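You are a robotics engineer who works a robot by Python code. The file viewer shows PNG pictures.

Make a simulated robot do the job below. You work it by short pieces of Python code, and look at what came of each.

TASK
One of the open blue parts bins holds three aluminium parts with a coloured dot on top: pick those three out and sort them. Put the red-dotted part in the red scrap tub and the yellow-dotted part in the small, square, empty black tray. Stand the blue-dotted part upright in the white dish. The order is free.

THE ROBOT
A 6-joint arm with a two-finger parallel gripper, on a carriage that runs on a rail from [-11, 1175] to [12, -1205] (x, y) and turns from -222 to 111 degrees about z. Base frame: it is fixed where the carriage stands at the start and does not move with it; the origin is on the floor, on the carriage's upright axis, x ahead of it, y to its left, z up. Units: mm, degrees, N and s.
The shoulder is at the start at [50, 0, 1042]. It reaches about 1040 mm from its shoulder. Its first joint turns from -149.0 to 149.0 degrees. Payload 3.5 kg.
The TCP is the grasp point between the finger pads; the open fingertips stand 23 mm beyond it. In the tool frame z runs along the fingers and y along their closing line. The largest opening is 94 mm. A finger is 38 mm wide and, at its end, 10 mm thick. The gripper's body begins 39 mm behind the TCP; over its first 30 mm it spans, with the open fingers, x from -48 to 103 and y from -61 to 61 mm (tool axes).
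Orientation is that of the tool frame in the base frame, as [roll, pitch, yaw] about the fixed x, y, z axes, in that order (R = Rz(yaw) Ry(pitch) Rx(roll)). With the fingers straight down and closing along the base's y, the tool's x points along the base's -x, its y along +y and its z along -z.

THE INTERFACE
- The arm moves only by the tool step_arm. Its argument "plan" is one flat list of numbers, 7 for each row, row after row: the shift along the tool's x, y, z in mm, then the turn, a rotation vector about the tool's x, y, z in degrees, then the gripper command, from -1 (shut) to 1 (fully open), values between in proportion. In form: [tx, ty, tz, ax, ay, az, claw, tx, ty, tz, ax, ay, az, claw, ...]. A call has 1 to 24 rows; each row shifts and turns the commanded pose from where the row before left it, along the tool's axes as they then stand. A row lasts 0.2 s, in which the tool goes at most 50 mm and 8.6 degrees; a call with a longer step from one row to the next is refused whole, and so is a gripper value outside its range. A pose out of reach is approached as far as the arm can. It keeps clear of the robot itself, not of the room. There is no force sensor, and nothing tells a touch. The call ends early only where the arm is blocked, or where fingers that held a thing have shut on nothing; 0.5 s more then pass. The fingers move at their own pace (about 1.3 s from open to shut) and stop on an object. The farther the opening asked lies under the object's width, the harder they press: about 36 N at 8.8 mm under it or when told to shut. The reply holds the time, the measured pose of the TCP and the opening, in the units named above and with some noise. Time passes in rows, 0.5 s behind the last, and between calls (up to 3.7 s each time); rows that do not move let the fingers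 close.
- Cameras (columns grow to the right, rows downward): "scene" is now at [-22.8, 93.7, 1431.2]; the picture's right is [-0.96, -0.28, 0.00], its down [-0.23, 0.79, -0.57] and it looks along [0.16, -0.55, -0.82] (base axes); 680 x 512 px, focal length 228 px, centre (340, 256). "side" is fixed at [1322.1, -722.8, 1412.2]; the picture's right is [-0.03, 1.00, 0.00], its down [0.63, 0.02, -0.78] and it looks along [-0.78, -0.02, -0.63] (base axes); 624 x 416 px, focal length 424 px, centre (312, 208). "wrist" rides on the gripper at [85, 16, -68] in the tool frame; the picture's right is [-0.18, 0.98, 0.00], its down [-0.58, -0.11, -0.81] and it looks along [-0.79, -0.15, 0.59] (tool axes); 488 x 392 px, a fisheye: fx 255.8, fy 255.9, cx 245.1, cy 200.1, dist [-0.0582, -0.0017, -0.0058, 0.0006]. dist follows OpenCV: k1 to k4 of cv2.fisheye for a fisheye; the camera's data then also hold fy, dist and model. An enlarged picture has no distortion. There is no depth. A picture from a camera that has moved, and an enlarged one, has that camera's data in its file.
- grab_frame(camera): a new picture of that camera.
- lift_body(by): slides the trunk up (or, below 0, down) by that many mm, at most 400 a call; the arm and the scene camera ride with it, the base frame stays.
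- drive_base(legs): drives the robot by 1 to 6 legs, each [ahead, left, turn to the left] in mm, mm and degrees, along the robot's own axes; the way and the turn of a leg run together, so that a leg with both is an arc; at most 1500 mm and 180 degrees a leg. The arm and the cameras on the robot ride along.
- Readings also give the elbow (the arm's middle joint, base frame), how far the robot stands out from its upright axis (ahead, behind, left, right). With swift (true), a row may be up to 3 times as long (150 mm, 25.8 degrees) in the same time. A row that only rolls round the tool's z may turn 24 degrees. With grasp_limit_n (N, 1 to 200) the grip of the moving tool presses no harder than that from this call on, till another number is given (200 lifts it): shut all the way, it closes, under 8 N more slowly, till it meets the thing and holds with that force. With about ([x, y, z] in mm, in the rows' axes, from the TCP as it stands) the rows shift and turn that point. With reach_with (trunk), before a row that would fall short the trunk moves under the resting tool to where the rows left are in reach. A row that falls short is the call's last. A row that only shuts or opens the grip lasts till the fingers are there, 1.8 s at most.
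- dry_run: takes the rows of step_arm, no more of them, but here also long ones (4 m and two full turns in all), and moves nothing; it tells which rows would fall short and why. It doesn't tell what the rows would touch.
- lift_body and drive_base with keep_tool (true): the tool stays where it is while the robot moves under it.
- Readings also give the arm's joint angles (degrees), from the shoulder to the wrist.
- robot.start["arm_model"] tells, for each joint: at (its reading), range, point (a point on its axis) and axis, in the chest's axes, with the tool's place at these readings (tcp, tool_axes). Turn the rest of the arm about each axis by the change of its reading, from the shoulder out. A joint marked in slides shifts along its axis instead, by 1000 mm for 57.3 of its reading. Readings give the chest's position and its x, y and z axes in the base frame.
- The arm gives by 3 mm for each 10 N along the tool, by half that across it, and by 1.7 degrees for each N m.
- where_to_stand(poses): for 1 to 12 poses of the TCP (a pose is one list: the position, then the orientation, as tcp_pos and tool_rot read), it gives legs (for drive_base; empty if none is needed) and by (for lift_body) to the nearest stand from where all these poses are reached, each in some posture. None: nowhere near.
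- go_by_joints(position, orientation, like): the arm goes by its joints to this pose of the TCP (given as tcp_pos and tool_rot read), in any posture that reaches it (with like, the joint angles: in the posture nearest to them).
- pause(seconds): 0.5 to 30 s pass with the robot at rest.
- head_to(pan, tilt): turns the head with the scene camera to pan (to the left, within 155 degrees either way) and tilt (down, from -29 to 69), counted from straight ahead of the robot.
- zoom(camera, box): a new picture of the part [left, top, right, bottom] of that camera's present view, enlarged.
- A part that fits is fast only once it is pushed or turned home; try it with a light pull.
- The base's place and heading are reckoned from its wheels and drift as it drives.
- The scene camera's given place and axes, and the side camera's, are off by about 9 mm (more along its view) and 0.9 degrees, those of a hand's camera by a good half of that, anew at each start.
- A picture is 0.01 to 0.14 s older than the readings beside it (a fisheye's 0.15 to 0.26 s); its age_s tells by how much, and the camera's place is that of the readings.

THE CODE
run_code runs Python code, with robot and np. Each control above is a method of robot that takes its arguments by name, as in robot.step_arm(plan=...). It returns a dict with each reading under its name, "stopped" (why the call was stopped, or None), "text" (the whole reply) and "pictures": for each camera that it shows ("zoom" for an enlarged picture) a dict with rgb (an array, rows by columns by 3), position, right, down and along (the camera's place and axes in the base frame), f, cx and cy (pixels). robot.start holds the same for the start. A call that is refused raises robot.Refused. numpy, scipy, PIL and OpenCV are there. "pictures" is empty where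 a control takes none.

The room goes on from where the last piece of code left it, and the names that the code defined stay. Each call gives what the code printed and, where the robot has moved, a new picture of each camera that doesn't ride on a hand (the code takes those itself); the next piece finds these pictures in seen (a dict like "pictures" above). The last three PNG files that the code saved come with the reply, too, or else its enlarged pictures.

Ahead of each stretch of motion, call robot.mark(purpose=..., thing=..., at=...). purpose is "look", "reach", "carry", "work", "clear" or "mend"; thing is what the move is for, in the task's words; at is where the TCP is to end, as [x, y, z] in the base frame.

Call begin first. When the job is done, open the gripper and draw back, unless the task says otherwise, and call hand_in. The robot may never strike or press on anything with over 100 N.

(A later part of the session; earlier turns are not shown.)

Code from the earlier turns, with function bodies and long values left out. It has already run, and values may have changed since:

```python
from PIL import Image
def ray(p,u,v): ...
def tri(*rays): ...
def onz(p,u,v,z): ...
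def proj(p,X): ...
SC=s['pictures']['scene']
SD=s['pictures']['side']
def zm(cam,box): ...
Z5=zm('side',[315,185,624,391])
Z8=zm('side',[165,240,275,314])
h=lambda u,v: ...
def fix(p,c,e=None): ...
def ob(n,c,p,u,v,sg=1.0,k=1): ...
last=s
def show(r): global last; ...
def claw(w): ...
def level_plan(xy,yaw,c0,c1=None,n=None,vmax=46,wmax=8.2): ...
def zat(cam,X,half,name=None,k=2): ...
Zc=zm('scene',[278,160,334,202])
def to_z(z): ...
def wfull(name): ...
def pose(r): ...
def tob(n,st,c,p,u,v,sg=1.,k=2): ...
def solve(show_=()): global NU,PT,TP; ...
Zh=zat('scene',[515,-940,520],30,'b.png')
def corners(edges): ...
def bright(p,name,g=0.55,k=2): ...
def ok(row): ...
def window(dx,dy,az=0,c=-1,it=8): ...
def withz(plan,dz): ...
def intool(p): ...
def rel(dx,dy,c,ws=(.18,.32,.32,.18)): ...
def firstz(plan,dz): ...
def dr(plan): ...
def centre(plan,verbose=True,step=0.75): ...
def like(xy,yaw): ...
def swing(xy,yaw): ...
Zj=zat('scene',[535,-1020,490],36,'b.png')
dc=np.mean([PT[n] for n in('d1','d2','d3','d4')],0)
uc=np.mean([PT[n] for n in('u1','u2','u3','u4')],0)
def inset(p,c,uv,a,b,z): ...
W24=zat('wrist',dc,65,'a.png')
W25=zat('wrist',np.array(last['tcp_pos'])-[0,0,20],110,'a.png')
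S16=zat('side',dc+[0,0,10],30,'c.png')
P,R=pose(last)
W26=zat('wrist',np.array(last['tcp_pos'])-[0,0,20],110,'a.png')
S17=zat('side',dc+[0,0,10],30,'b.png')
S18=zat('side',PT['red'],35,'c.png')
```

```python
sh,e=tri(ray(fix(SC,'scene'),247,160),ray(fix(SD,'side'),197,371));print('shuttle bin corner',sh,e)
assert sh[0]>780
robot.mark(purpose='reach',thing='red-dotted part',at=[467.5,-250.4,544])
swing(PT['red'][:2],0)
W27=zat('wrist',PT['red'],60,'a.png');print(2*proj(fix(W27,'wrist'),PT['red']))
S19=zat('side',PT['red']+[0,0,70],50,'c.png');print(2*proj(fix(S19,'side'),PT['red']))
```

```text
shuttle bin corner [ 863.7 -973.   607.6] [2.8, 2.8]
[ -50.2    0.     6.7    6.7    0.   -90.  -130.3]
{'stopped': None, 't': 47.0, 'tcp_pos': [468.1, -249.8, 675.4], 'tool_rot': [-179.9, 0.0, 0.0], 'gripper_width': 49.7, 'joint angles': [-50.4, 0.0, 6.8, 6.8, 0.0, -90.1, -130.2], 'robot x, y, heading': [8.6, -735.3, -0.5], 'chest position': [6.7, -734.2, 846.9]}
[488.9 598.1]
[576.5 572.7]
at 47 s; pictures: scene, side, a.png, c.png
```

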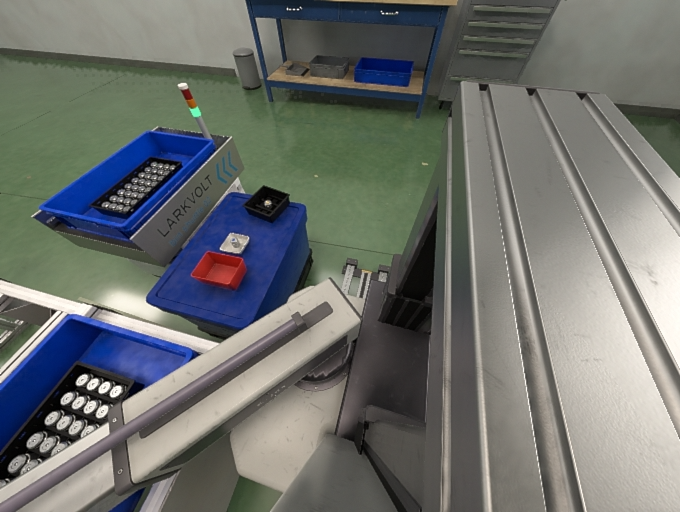

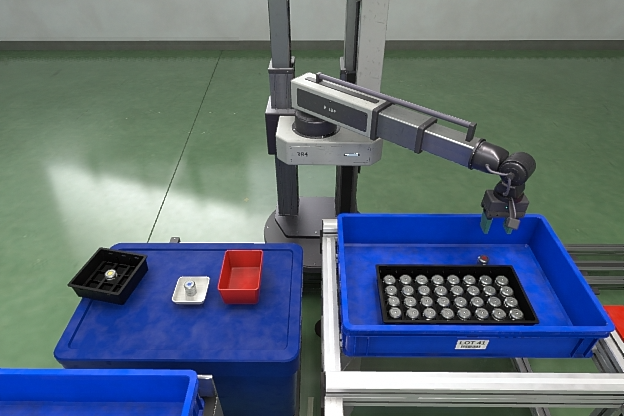

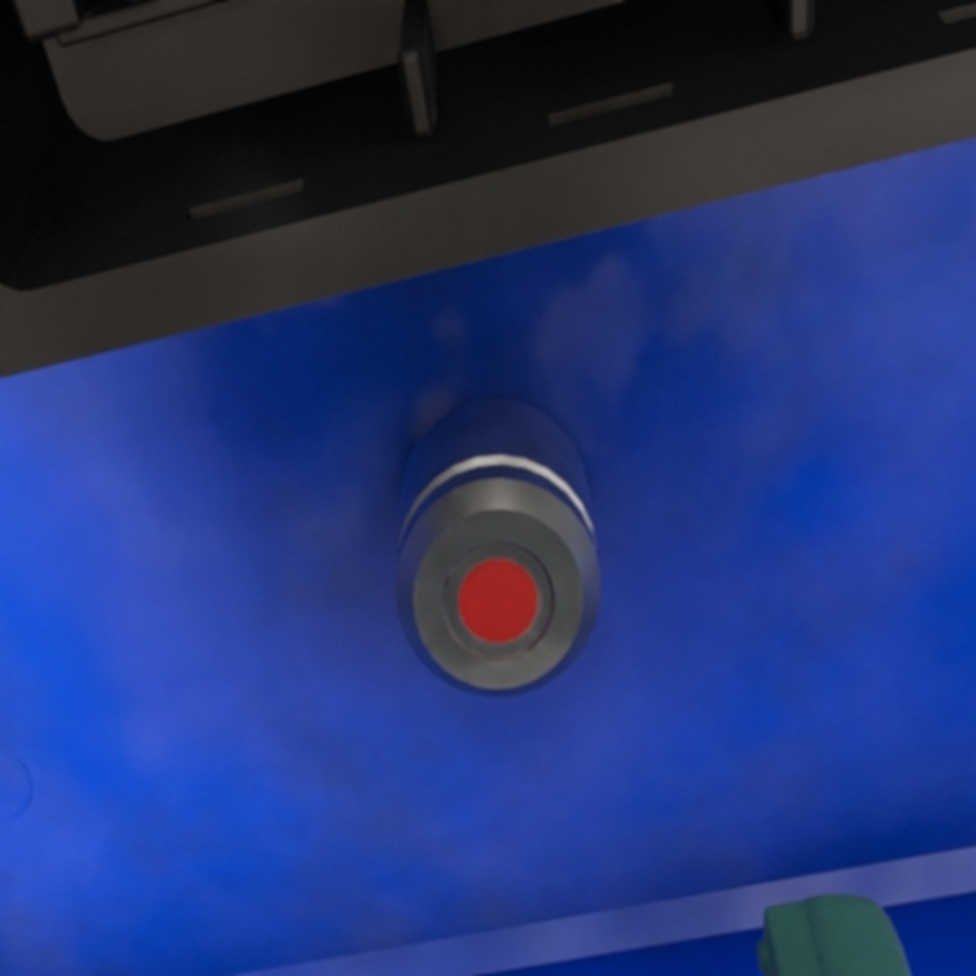

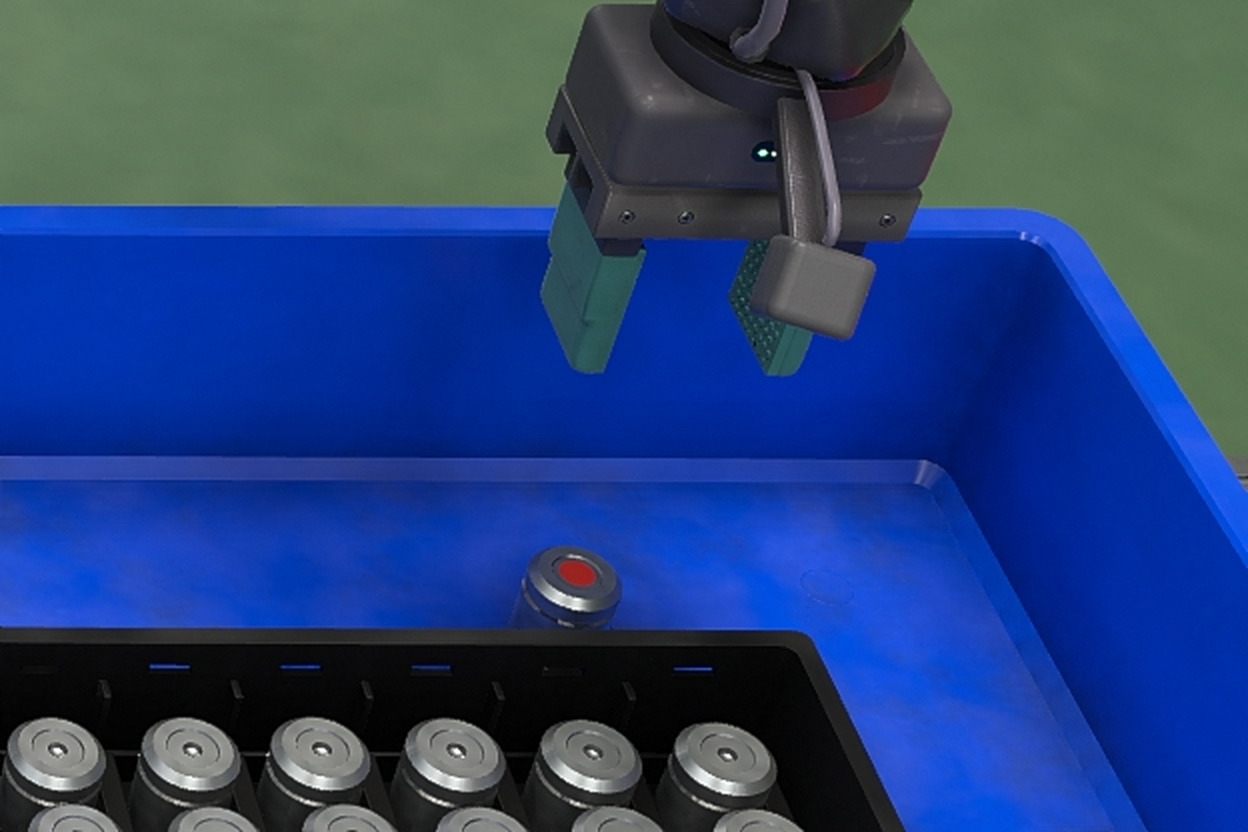

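```python
to_z(546)
W28=zat('wrist',PT['red']-[0,0,8],85,'a.png');print(2*proj(intool(W28),[-.5,.8,3]))
```

```text
{'stopped': None, 't': 49.0, 'tcp_pos': [467.2, -250.6, 545.7], 'tool_rot': [-180.0, 0.2, 0.1], 'gripper_width': 49.7, 'joint angles': [-50.3, 0.0, 6.8, 6.8, 0.1, -90.0, -130.2], 'robot x, y, heading': [8.6, -735.3, -0.5], 'chest position': [6.8, -735.4, 717.6]}
[496.8 594.3]
at 49 s; pictures: scene, side, a.png
```

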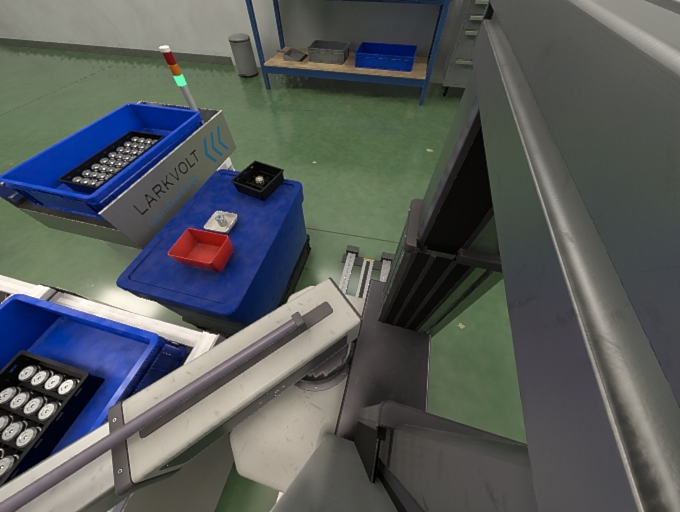

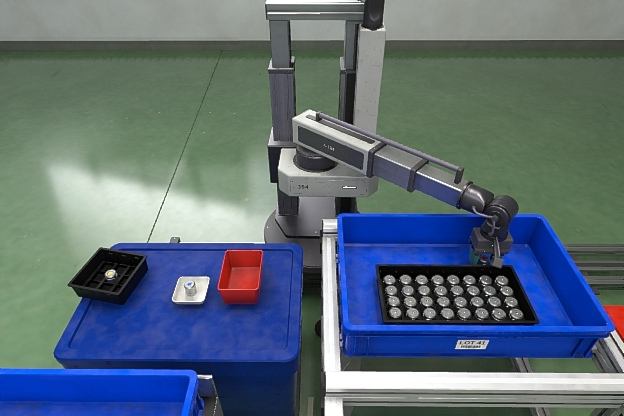

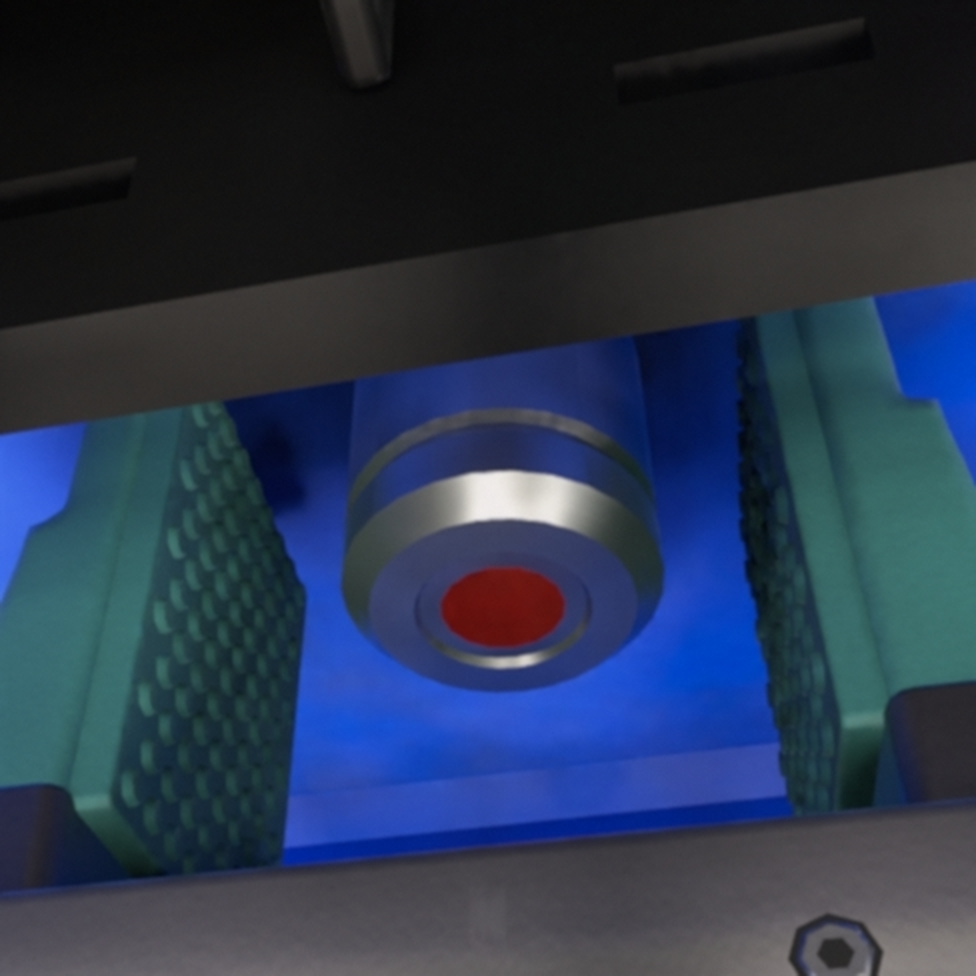

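```python
show(robot.step_arm(plan=[0,0,0,0,0,0,-1]))
zg=(last['tcp_pos'][2]+last['chest position'][2]-172)/2
assert 25<last['gripper_width']<33
robot.mark(purpose='carry',thing='red-dotted part to the red scrap tub',at=[float(uc[0]),float(uc[1]),509])
to_z(685)
assert 25<last['gripper_width']<33 and last['tcp_pos'][2]>680
swing(uc[:2],-88.3)
Wf=wfull('a.png');print([2*proj(fix(Wf,'wrist'),PT[n]) for n in('u1','u2','u3','u4')],zg)
S20=zat('side',uc+[0,0,60],55,'c.png');print([2*proj(fix(S20,'side'),PT[n]) for n in('u1','u2','u3','u4')])
```

```text
{'stopped': None, 't': 50.5, 'tcp_pos': [467.2, -250.6, 545.7], 'tool_rot': [-180.0, 0.2, 0.1], 'gripper_width': 30.2, 'joint angles': [-50.3, 0.0, 6.8, 6.8, 0.1, -90.0, -130.2], 'robot x, y, heading': [8.6, -735.3, -0.5], 'chest position': [6.8, -735.4, 717.6]}
{'stopped': None, 't': 52.5, 'tcp_pos': [468.0, -250.4, 686.4], 'tool_rot': [-180.0, 0.2, 0.1], 'gripper_width': 30.2, 'joint angles': [-50.3, 0.0, 6.8, 6.8, 0.1, -90.0, -130.2], 'robot x, y, heading': [8.6, -735.3, -0.5], 'chest position': [6.9, -734.5, 857.3]}
[  23.4    0.     2.9    2.9    0.   -90.  -115.6]
{'stopped': None, 't': 55.5, 'tcp_pos': [516.3, -939.5, 684.5], 'tool_rot': [-179.9, -0.3, -88.4], 'gripper_width': 30.2, 'joint angles': [23.3, 0.0, 2.9, 2.9, -0.1, -89.8, -115.5], 'robot x, y, heading': [8.6, -735.2, -0.5], 'chest position': [8.0, -734.2, 857.0]}
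[array([639.9,   6.5]), array([650.2, 201.8]), array([374.3, 240.4]), array([306. ,  64.9])] 545.6500000000001
[array([526.7, 395.2]), array([809.9, 393. ]), array([775.8, 692.1]), array([465.1, 694.7])]
at 56 s; pictures: scene, side, a.png, c.png
```

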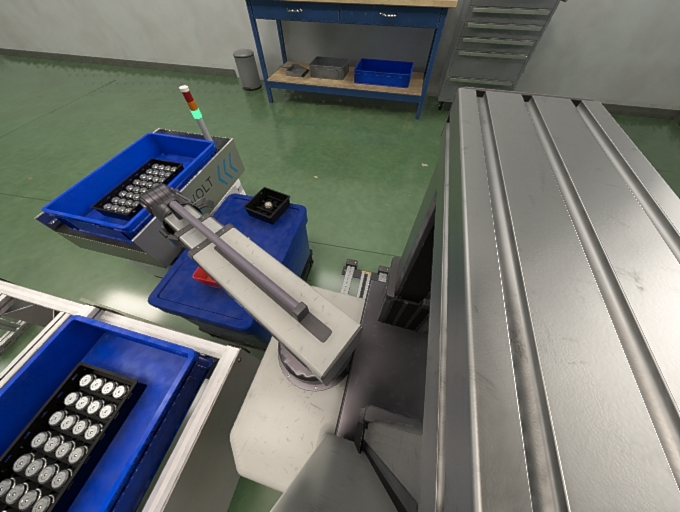

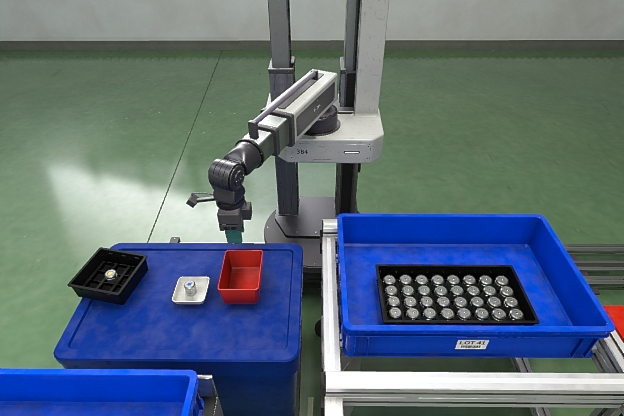

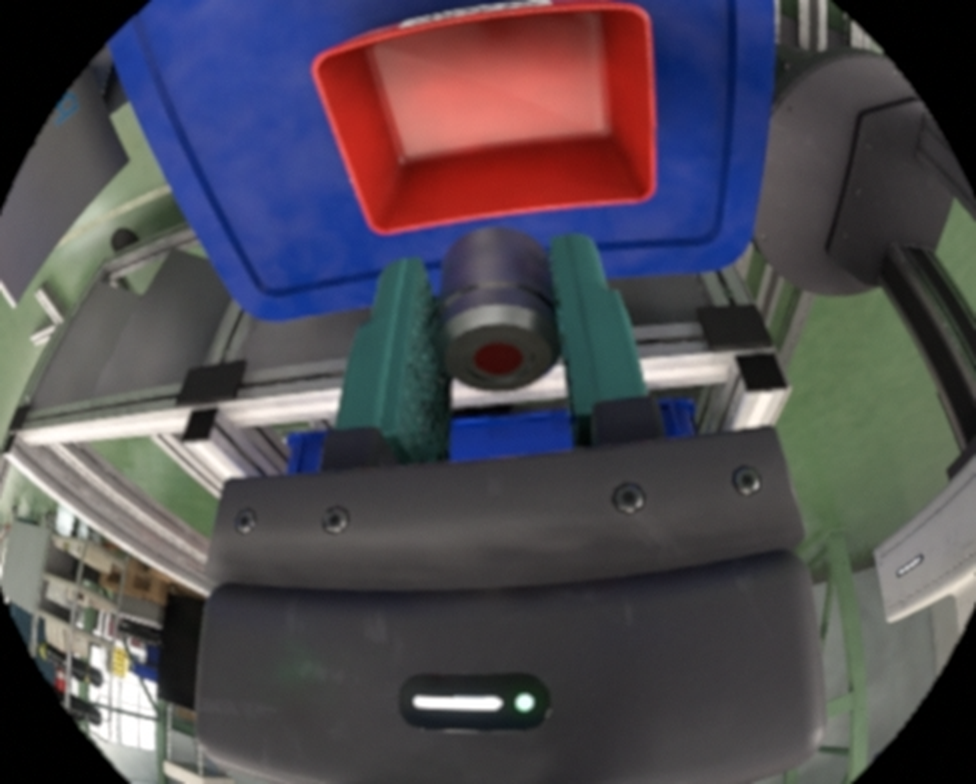

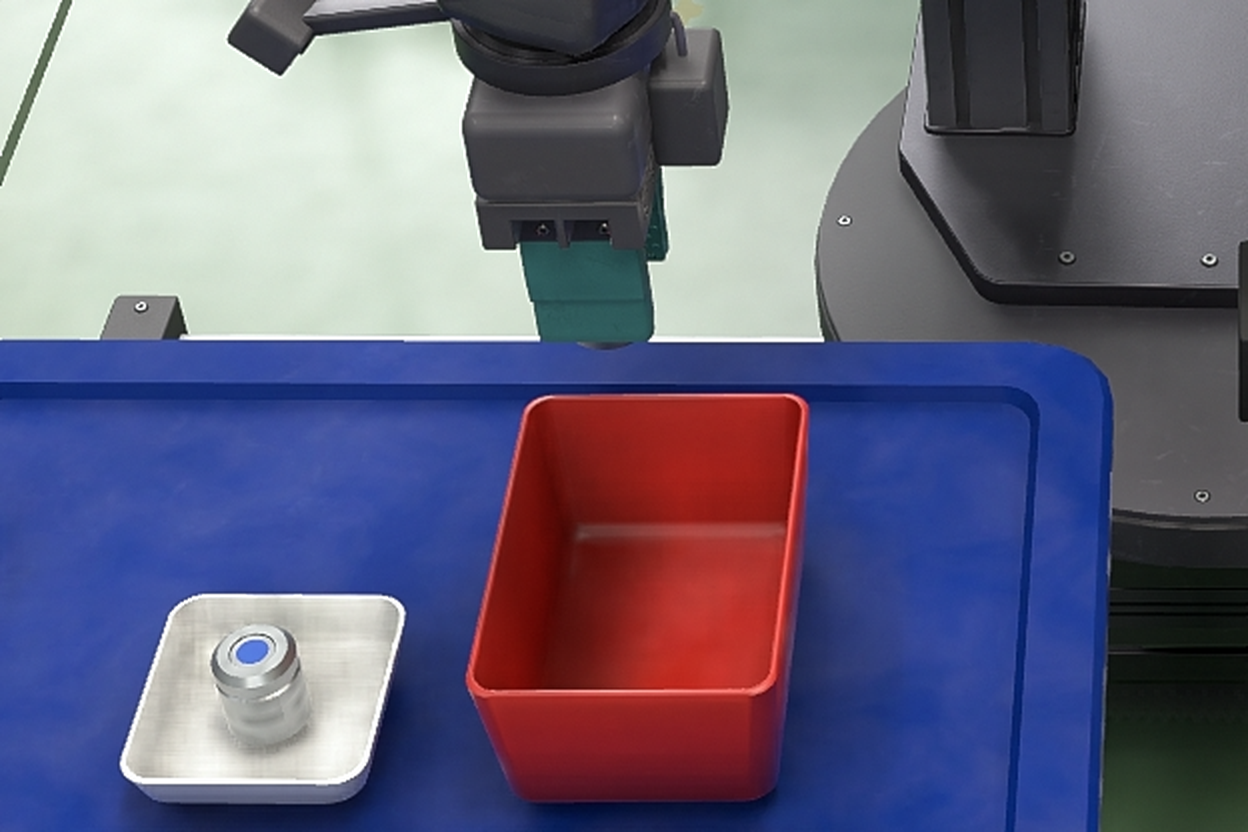

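```python
show(robot.lift_body(by=-175.5))
Wf=wfull('a.png')
S21=zat('side',uc+[0,0,60],55,'c.png')
```

```text
{'stopped': None, 't': 58.2, 'tcp_pos': [516.4, -940.0, 508.6], 'tool_rot': [-179.9, -0.1, -88.3], 'gripper_width': 30.4, 'joint angles': [23.2, 0.0, 2.9, 2.9, -0.2, -89.8, -115.5], 'robot x, y, heading': [8.6, -735.3, -0.5], 'chest position': [7.1, -735.2, 682.8]}
at 58 s; pictures: scene, side, a.png, c.png
```

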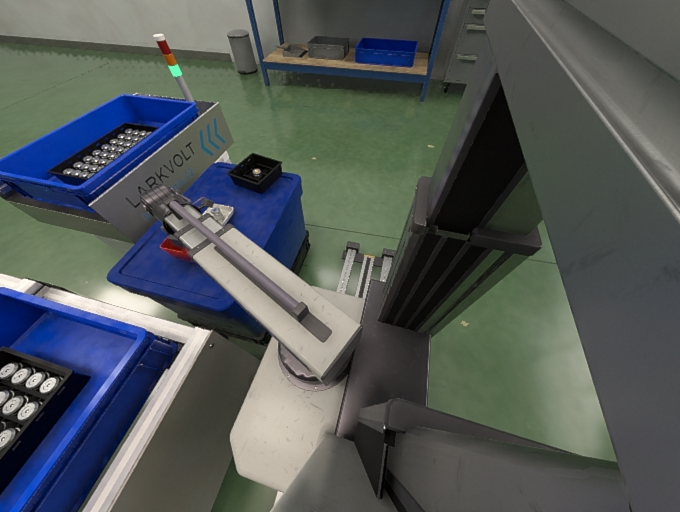

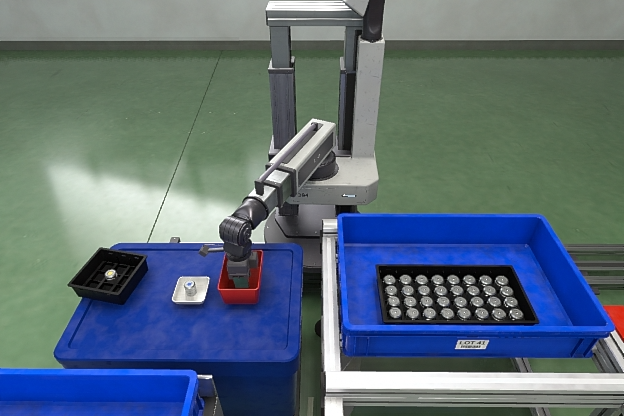

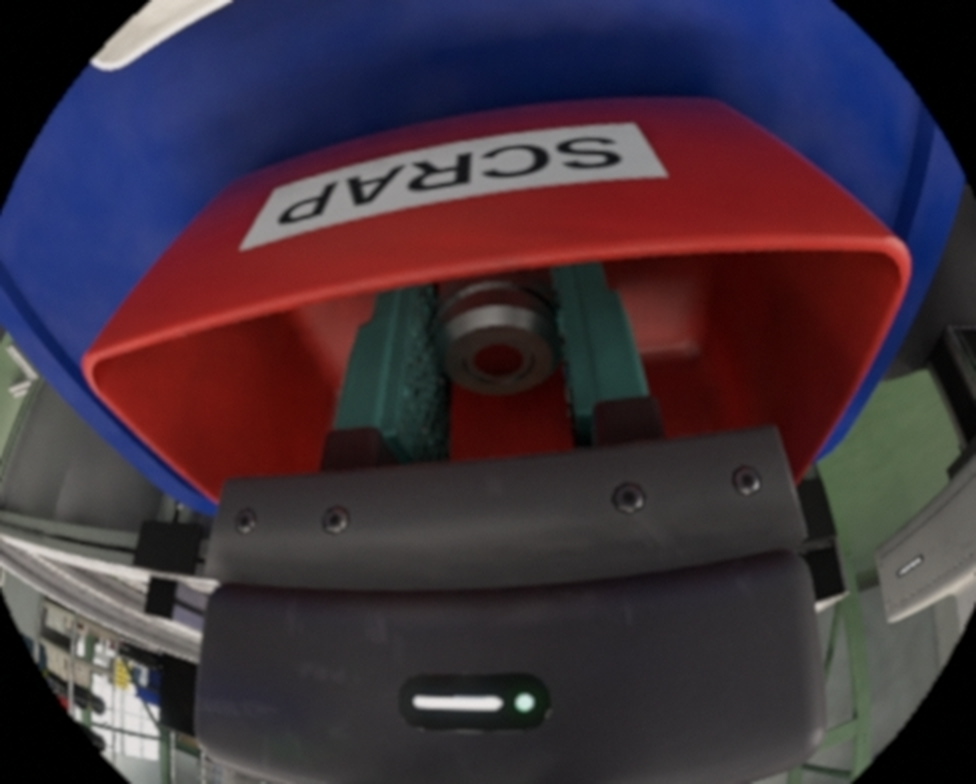

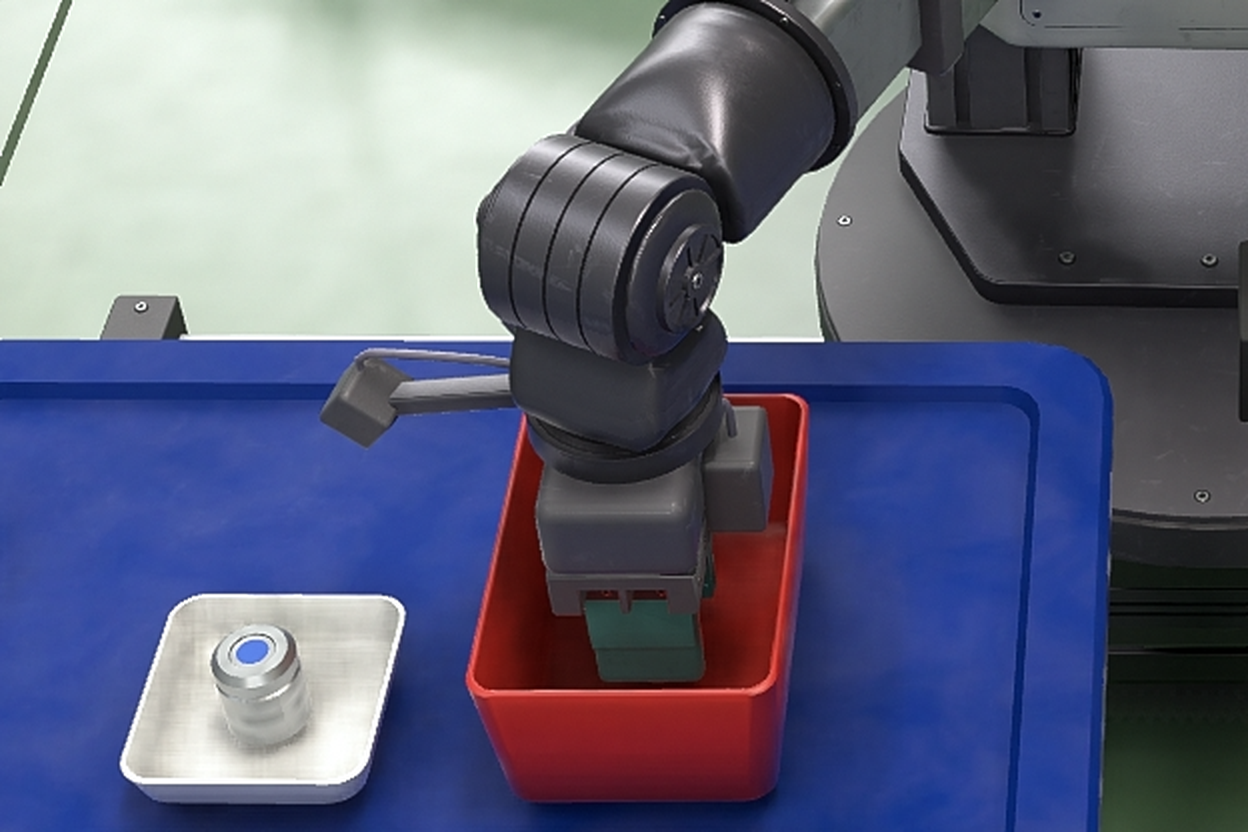

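```python
robot.mark(purpose='clear',thing='red-dotted part',at=[516.5,-939.5,730])
show(robot.step_arm(plan=[0,0,0,0,0,0,claw(84)]))
if last['gripper_width']>50: to_z(730)
F1=zm('side',[55,195,295,355]);Image.fromarray(F1['rgb']).resize((1248,832),Image.LANCZOS).save('a.png')
F2=zm('side',[315,185,624,391]);Image.fromarray(np.vstack([Z5['rgb'],F2['rgb']])).save('b.png')
Wf=wfull('c.png')
```

```text
{'stopped': None, 't': 59.4, 'tcp_pos': [515.8, -939.5, 509.9], 'tool_rot': [-180.0, 0.0, -88.3], 'gripper_width': 83.4, 'joint angles': [23.4, 0.0, 2.9, 2.9, 0.1, -90.0, -115.6], 'robot x, y, heading': [8.6, -735.3, -0.5], 'chest position': [8.4, -734.9, 680.6]}
{'stopped': None, 't': 62.3, 'tcp_pos': [516.6, -937.9, 729.2], 'tool_rot': [-180.0, 0.0, -88.3], 'gripper_width': 83.4, 'joint angles': [23.3, 0.0, 2.9, 2.9, 0.1, -90.0, -115.6], 'robot x, y, heading': [8.6, -735.3, -0.5], 'chest position': [7.6, -734.7, 902.2]}
at 62 s; pictures: scene, side, a.png, b.png, c.png
```

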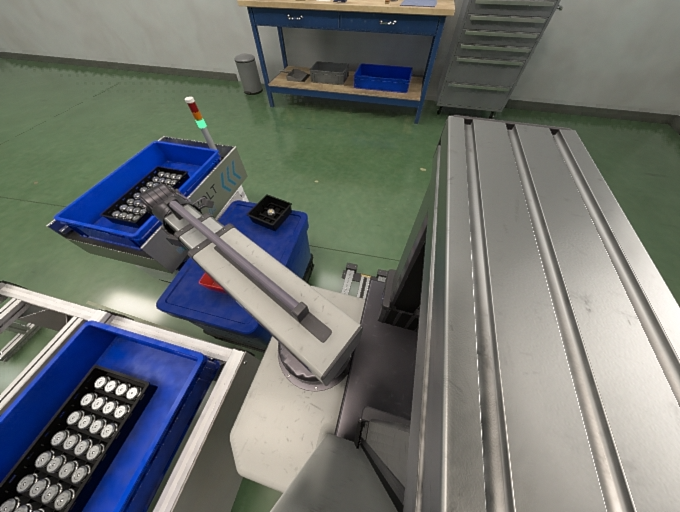

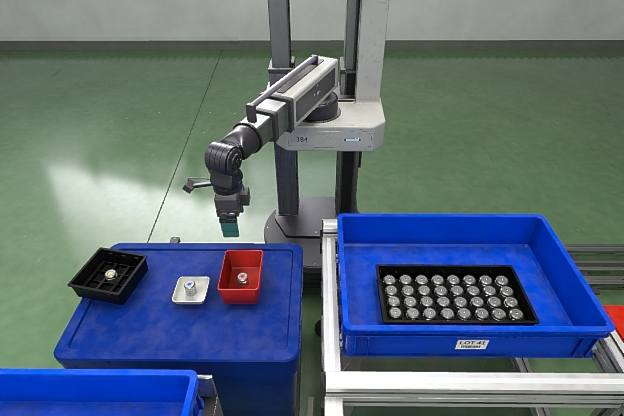

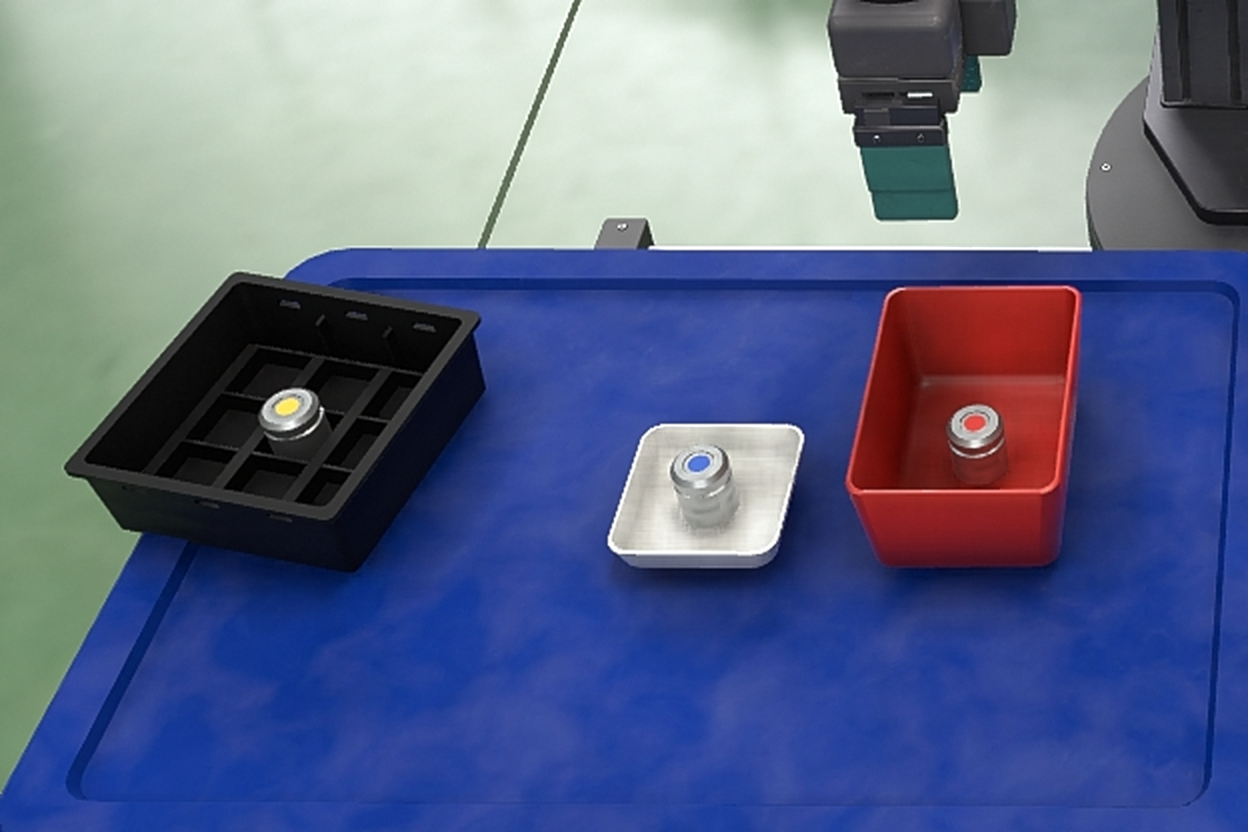

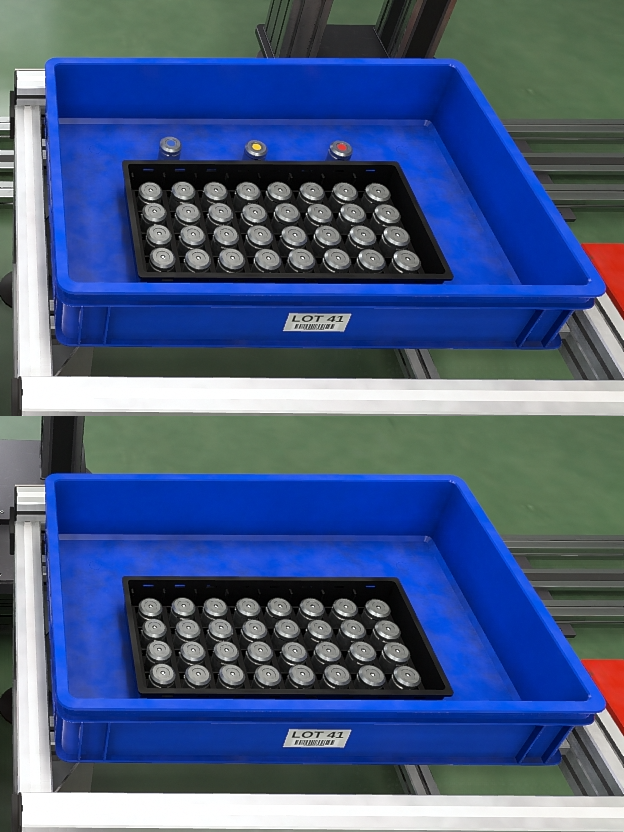

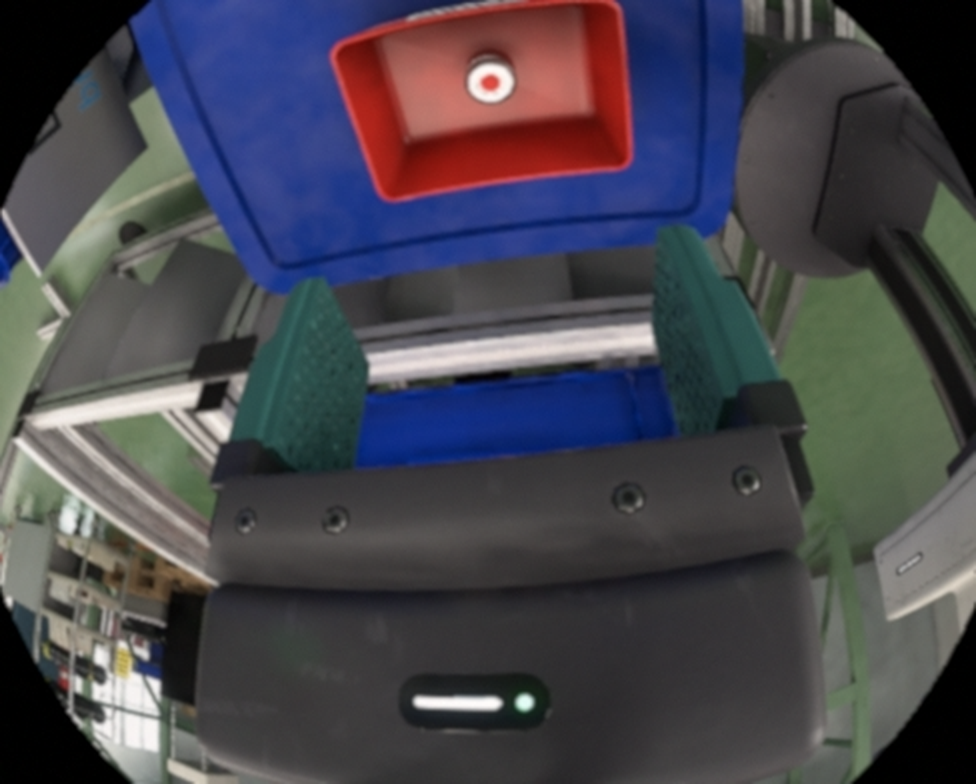

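Request:
hand_in()

```text
Handed in.
```

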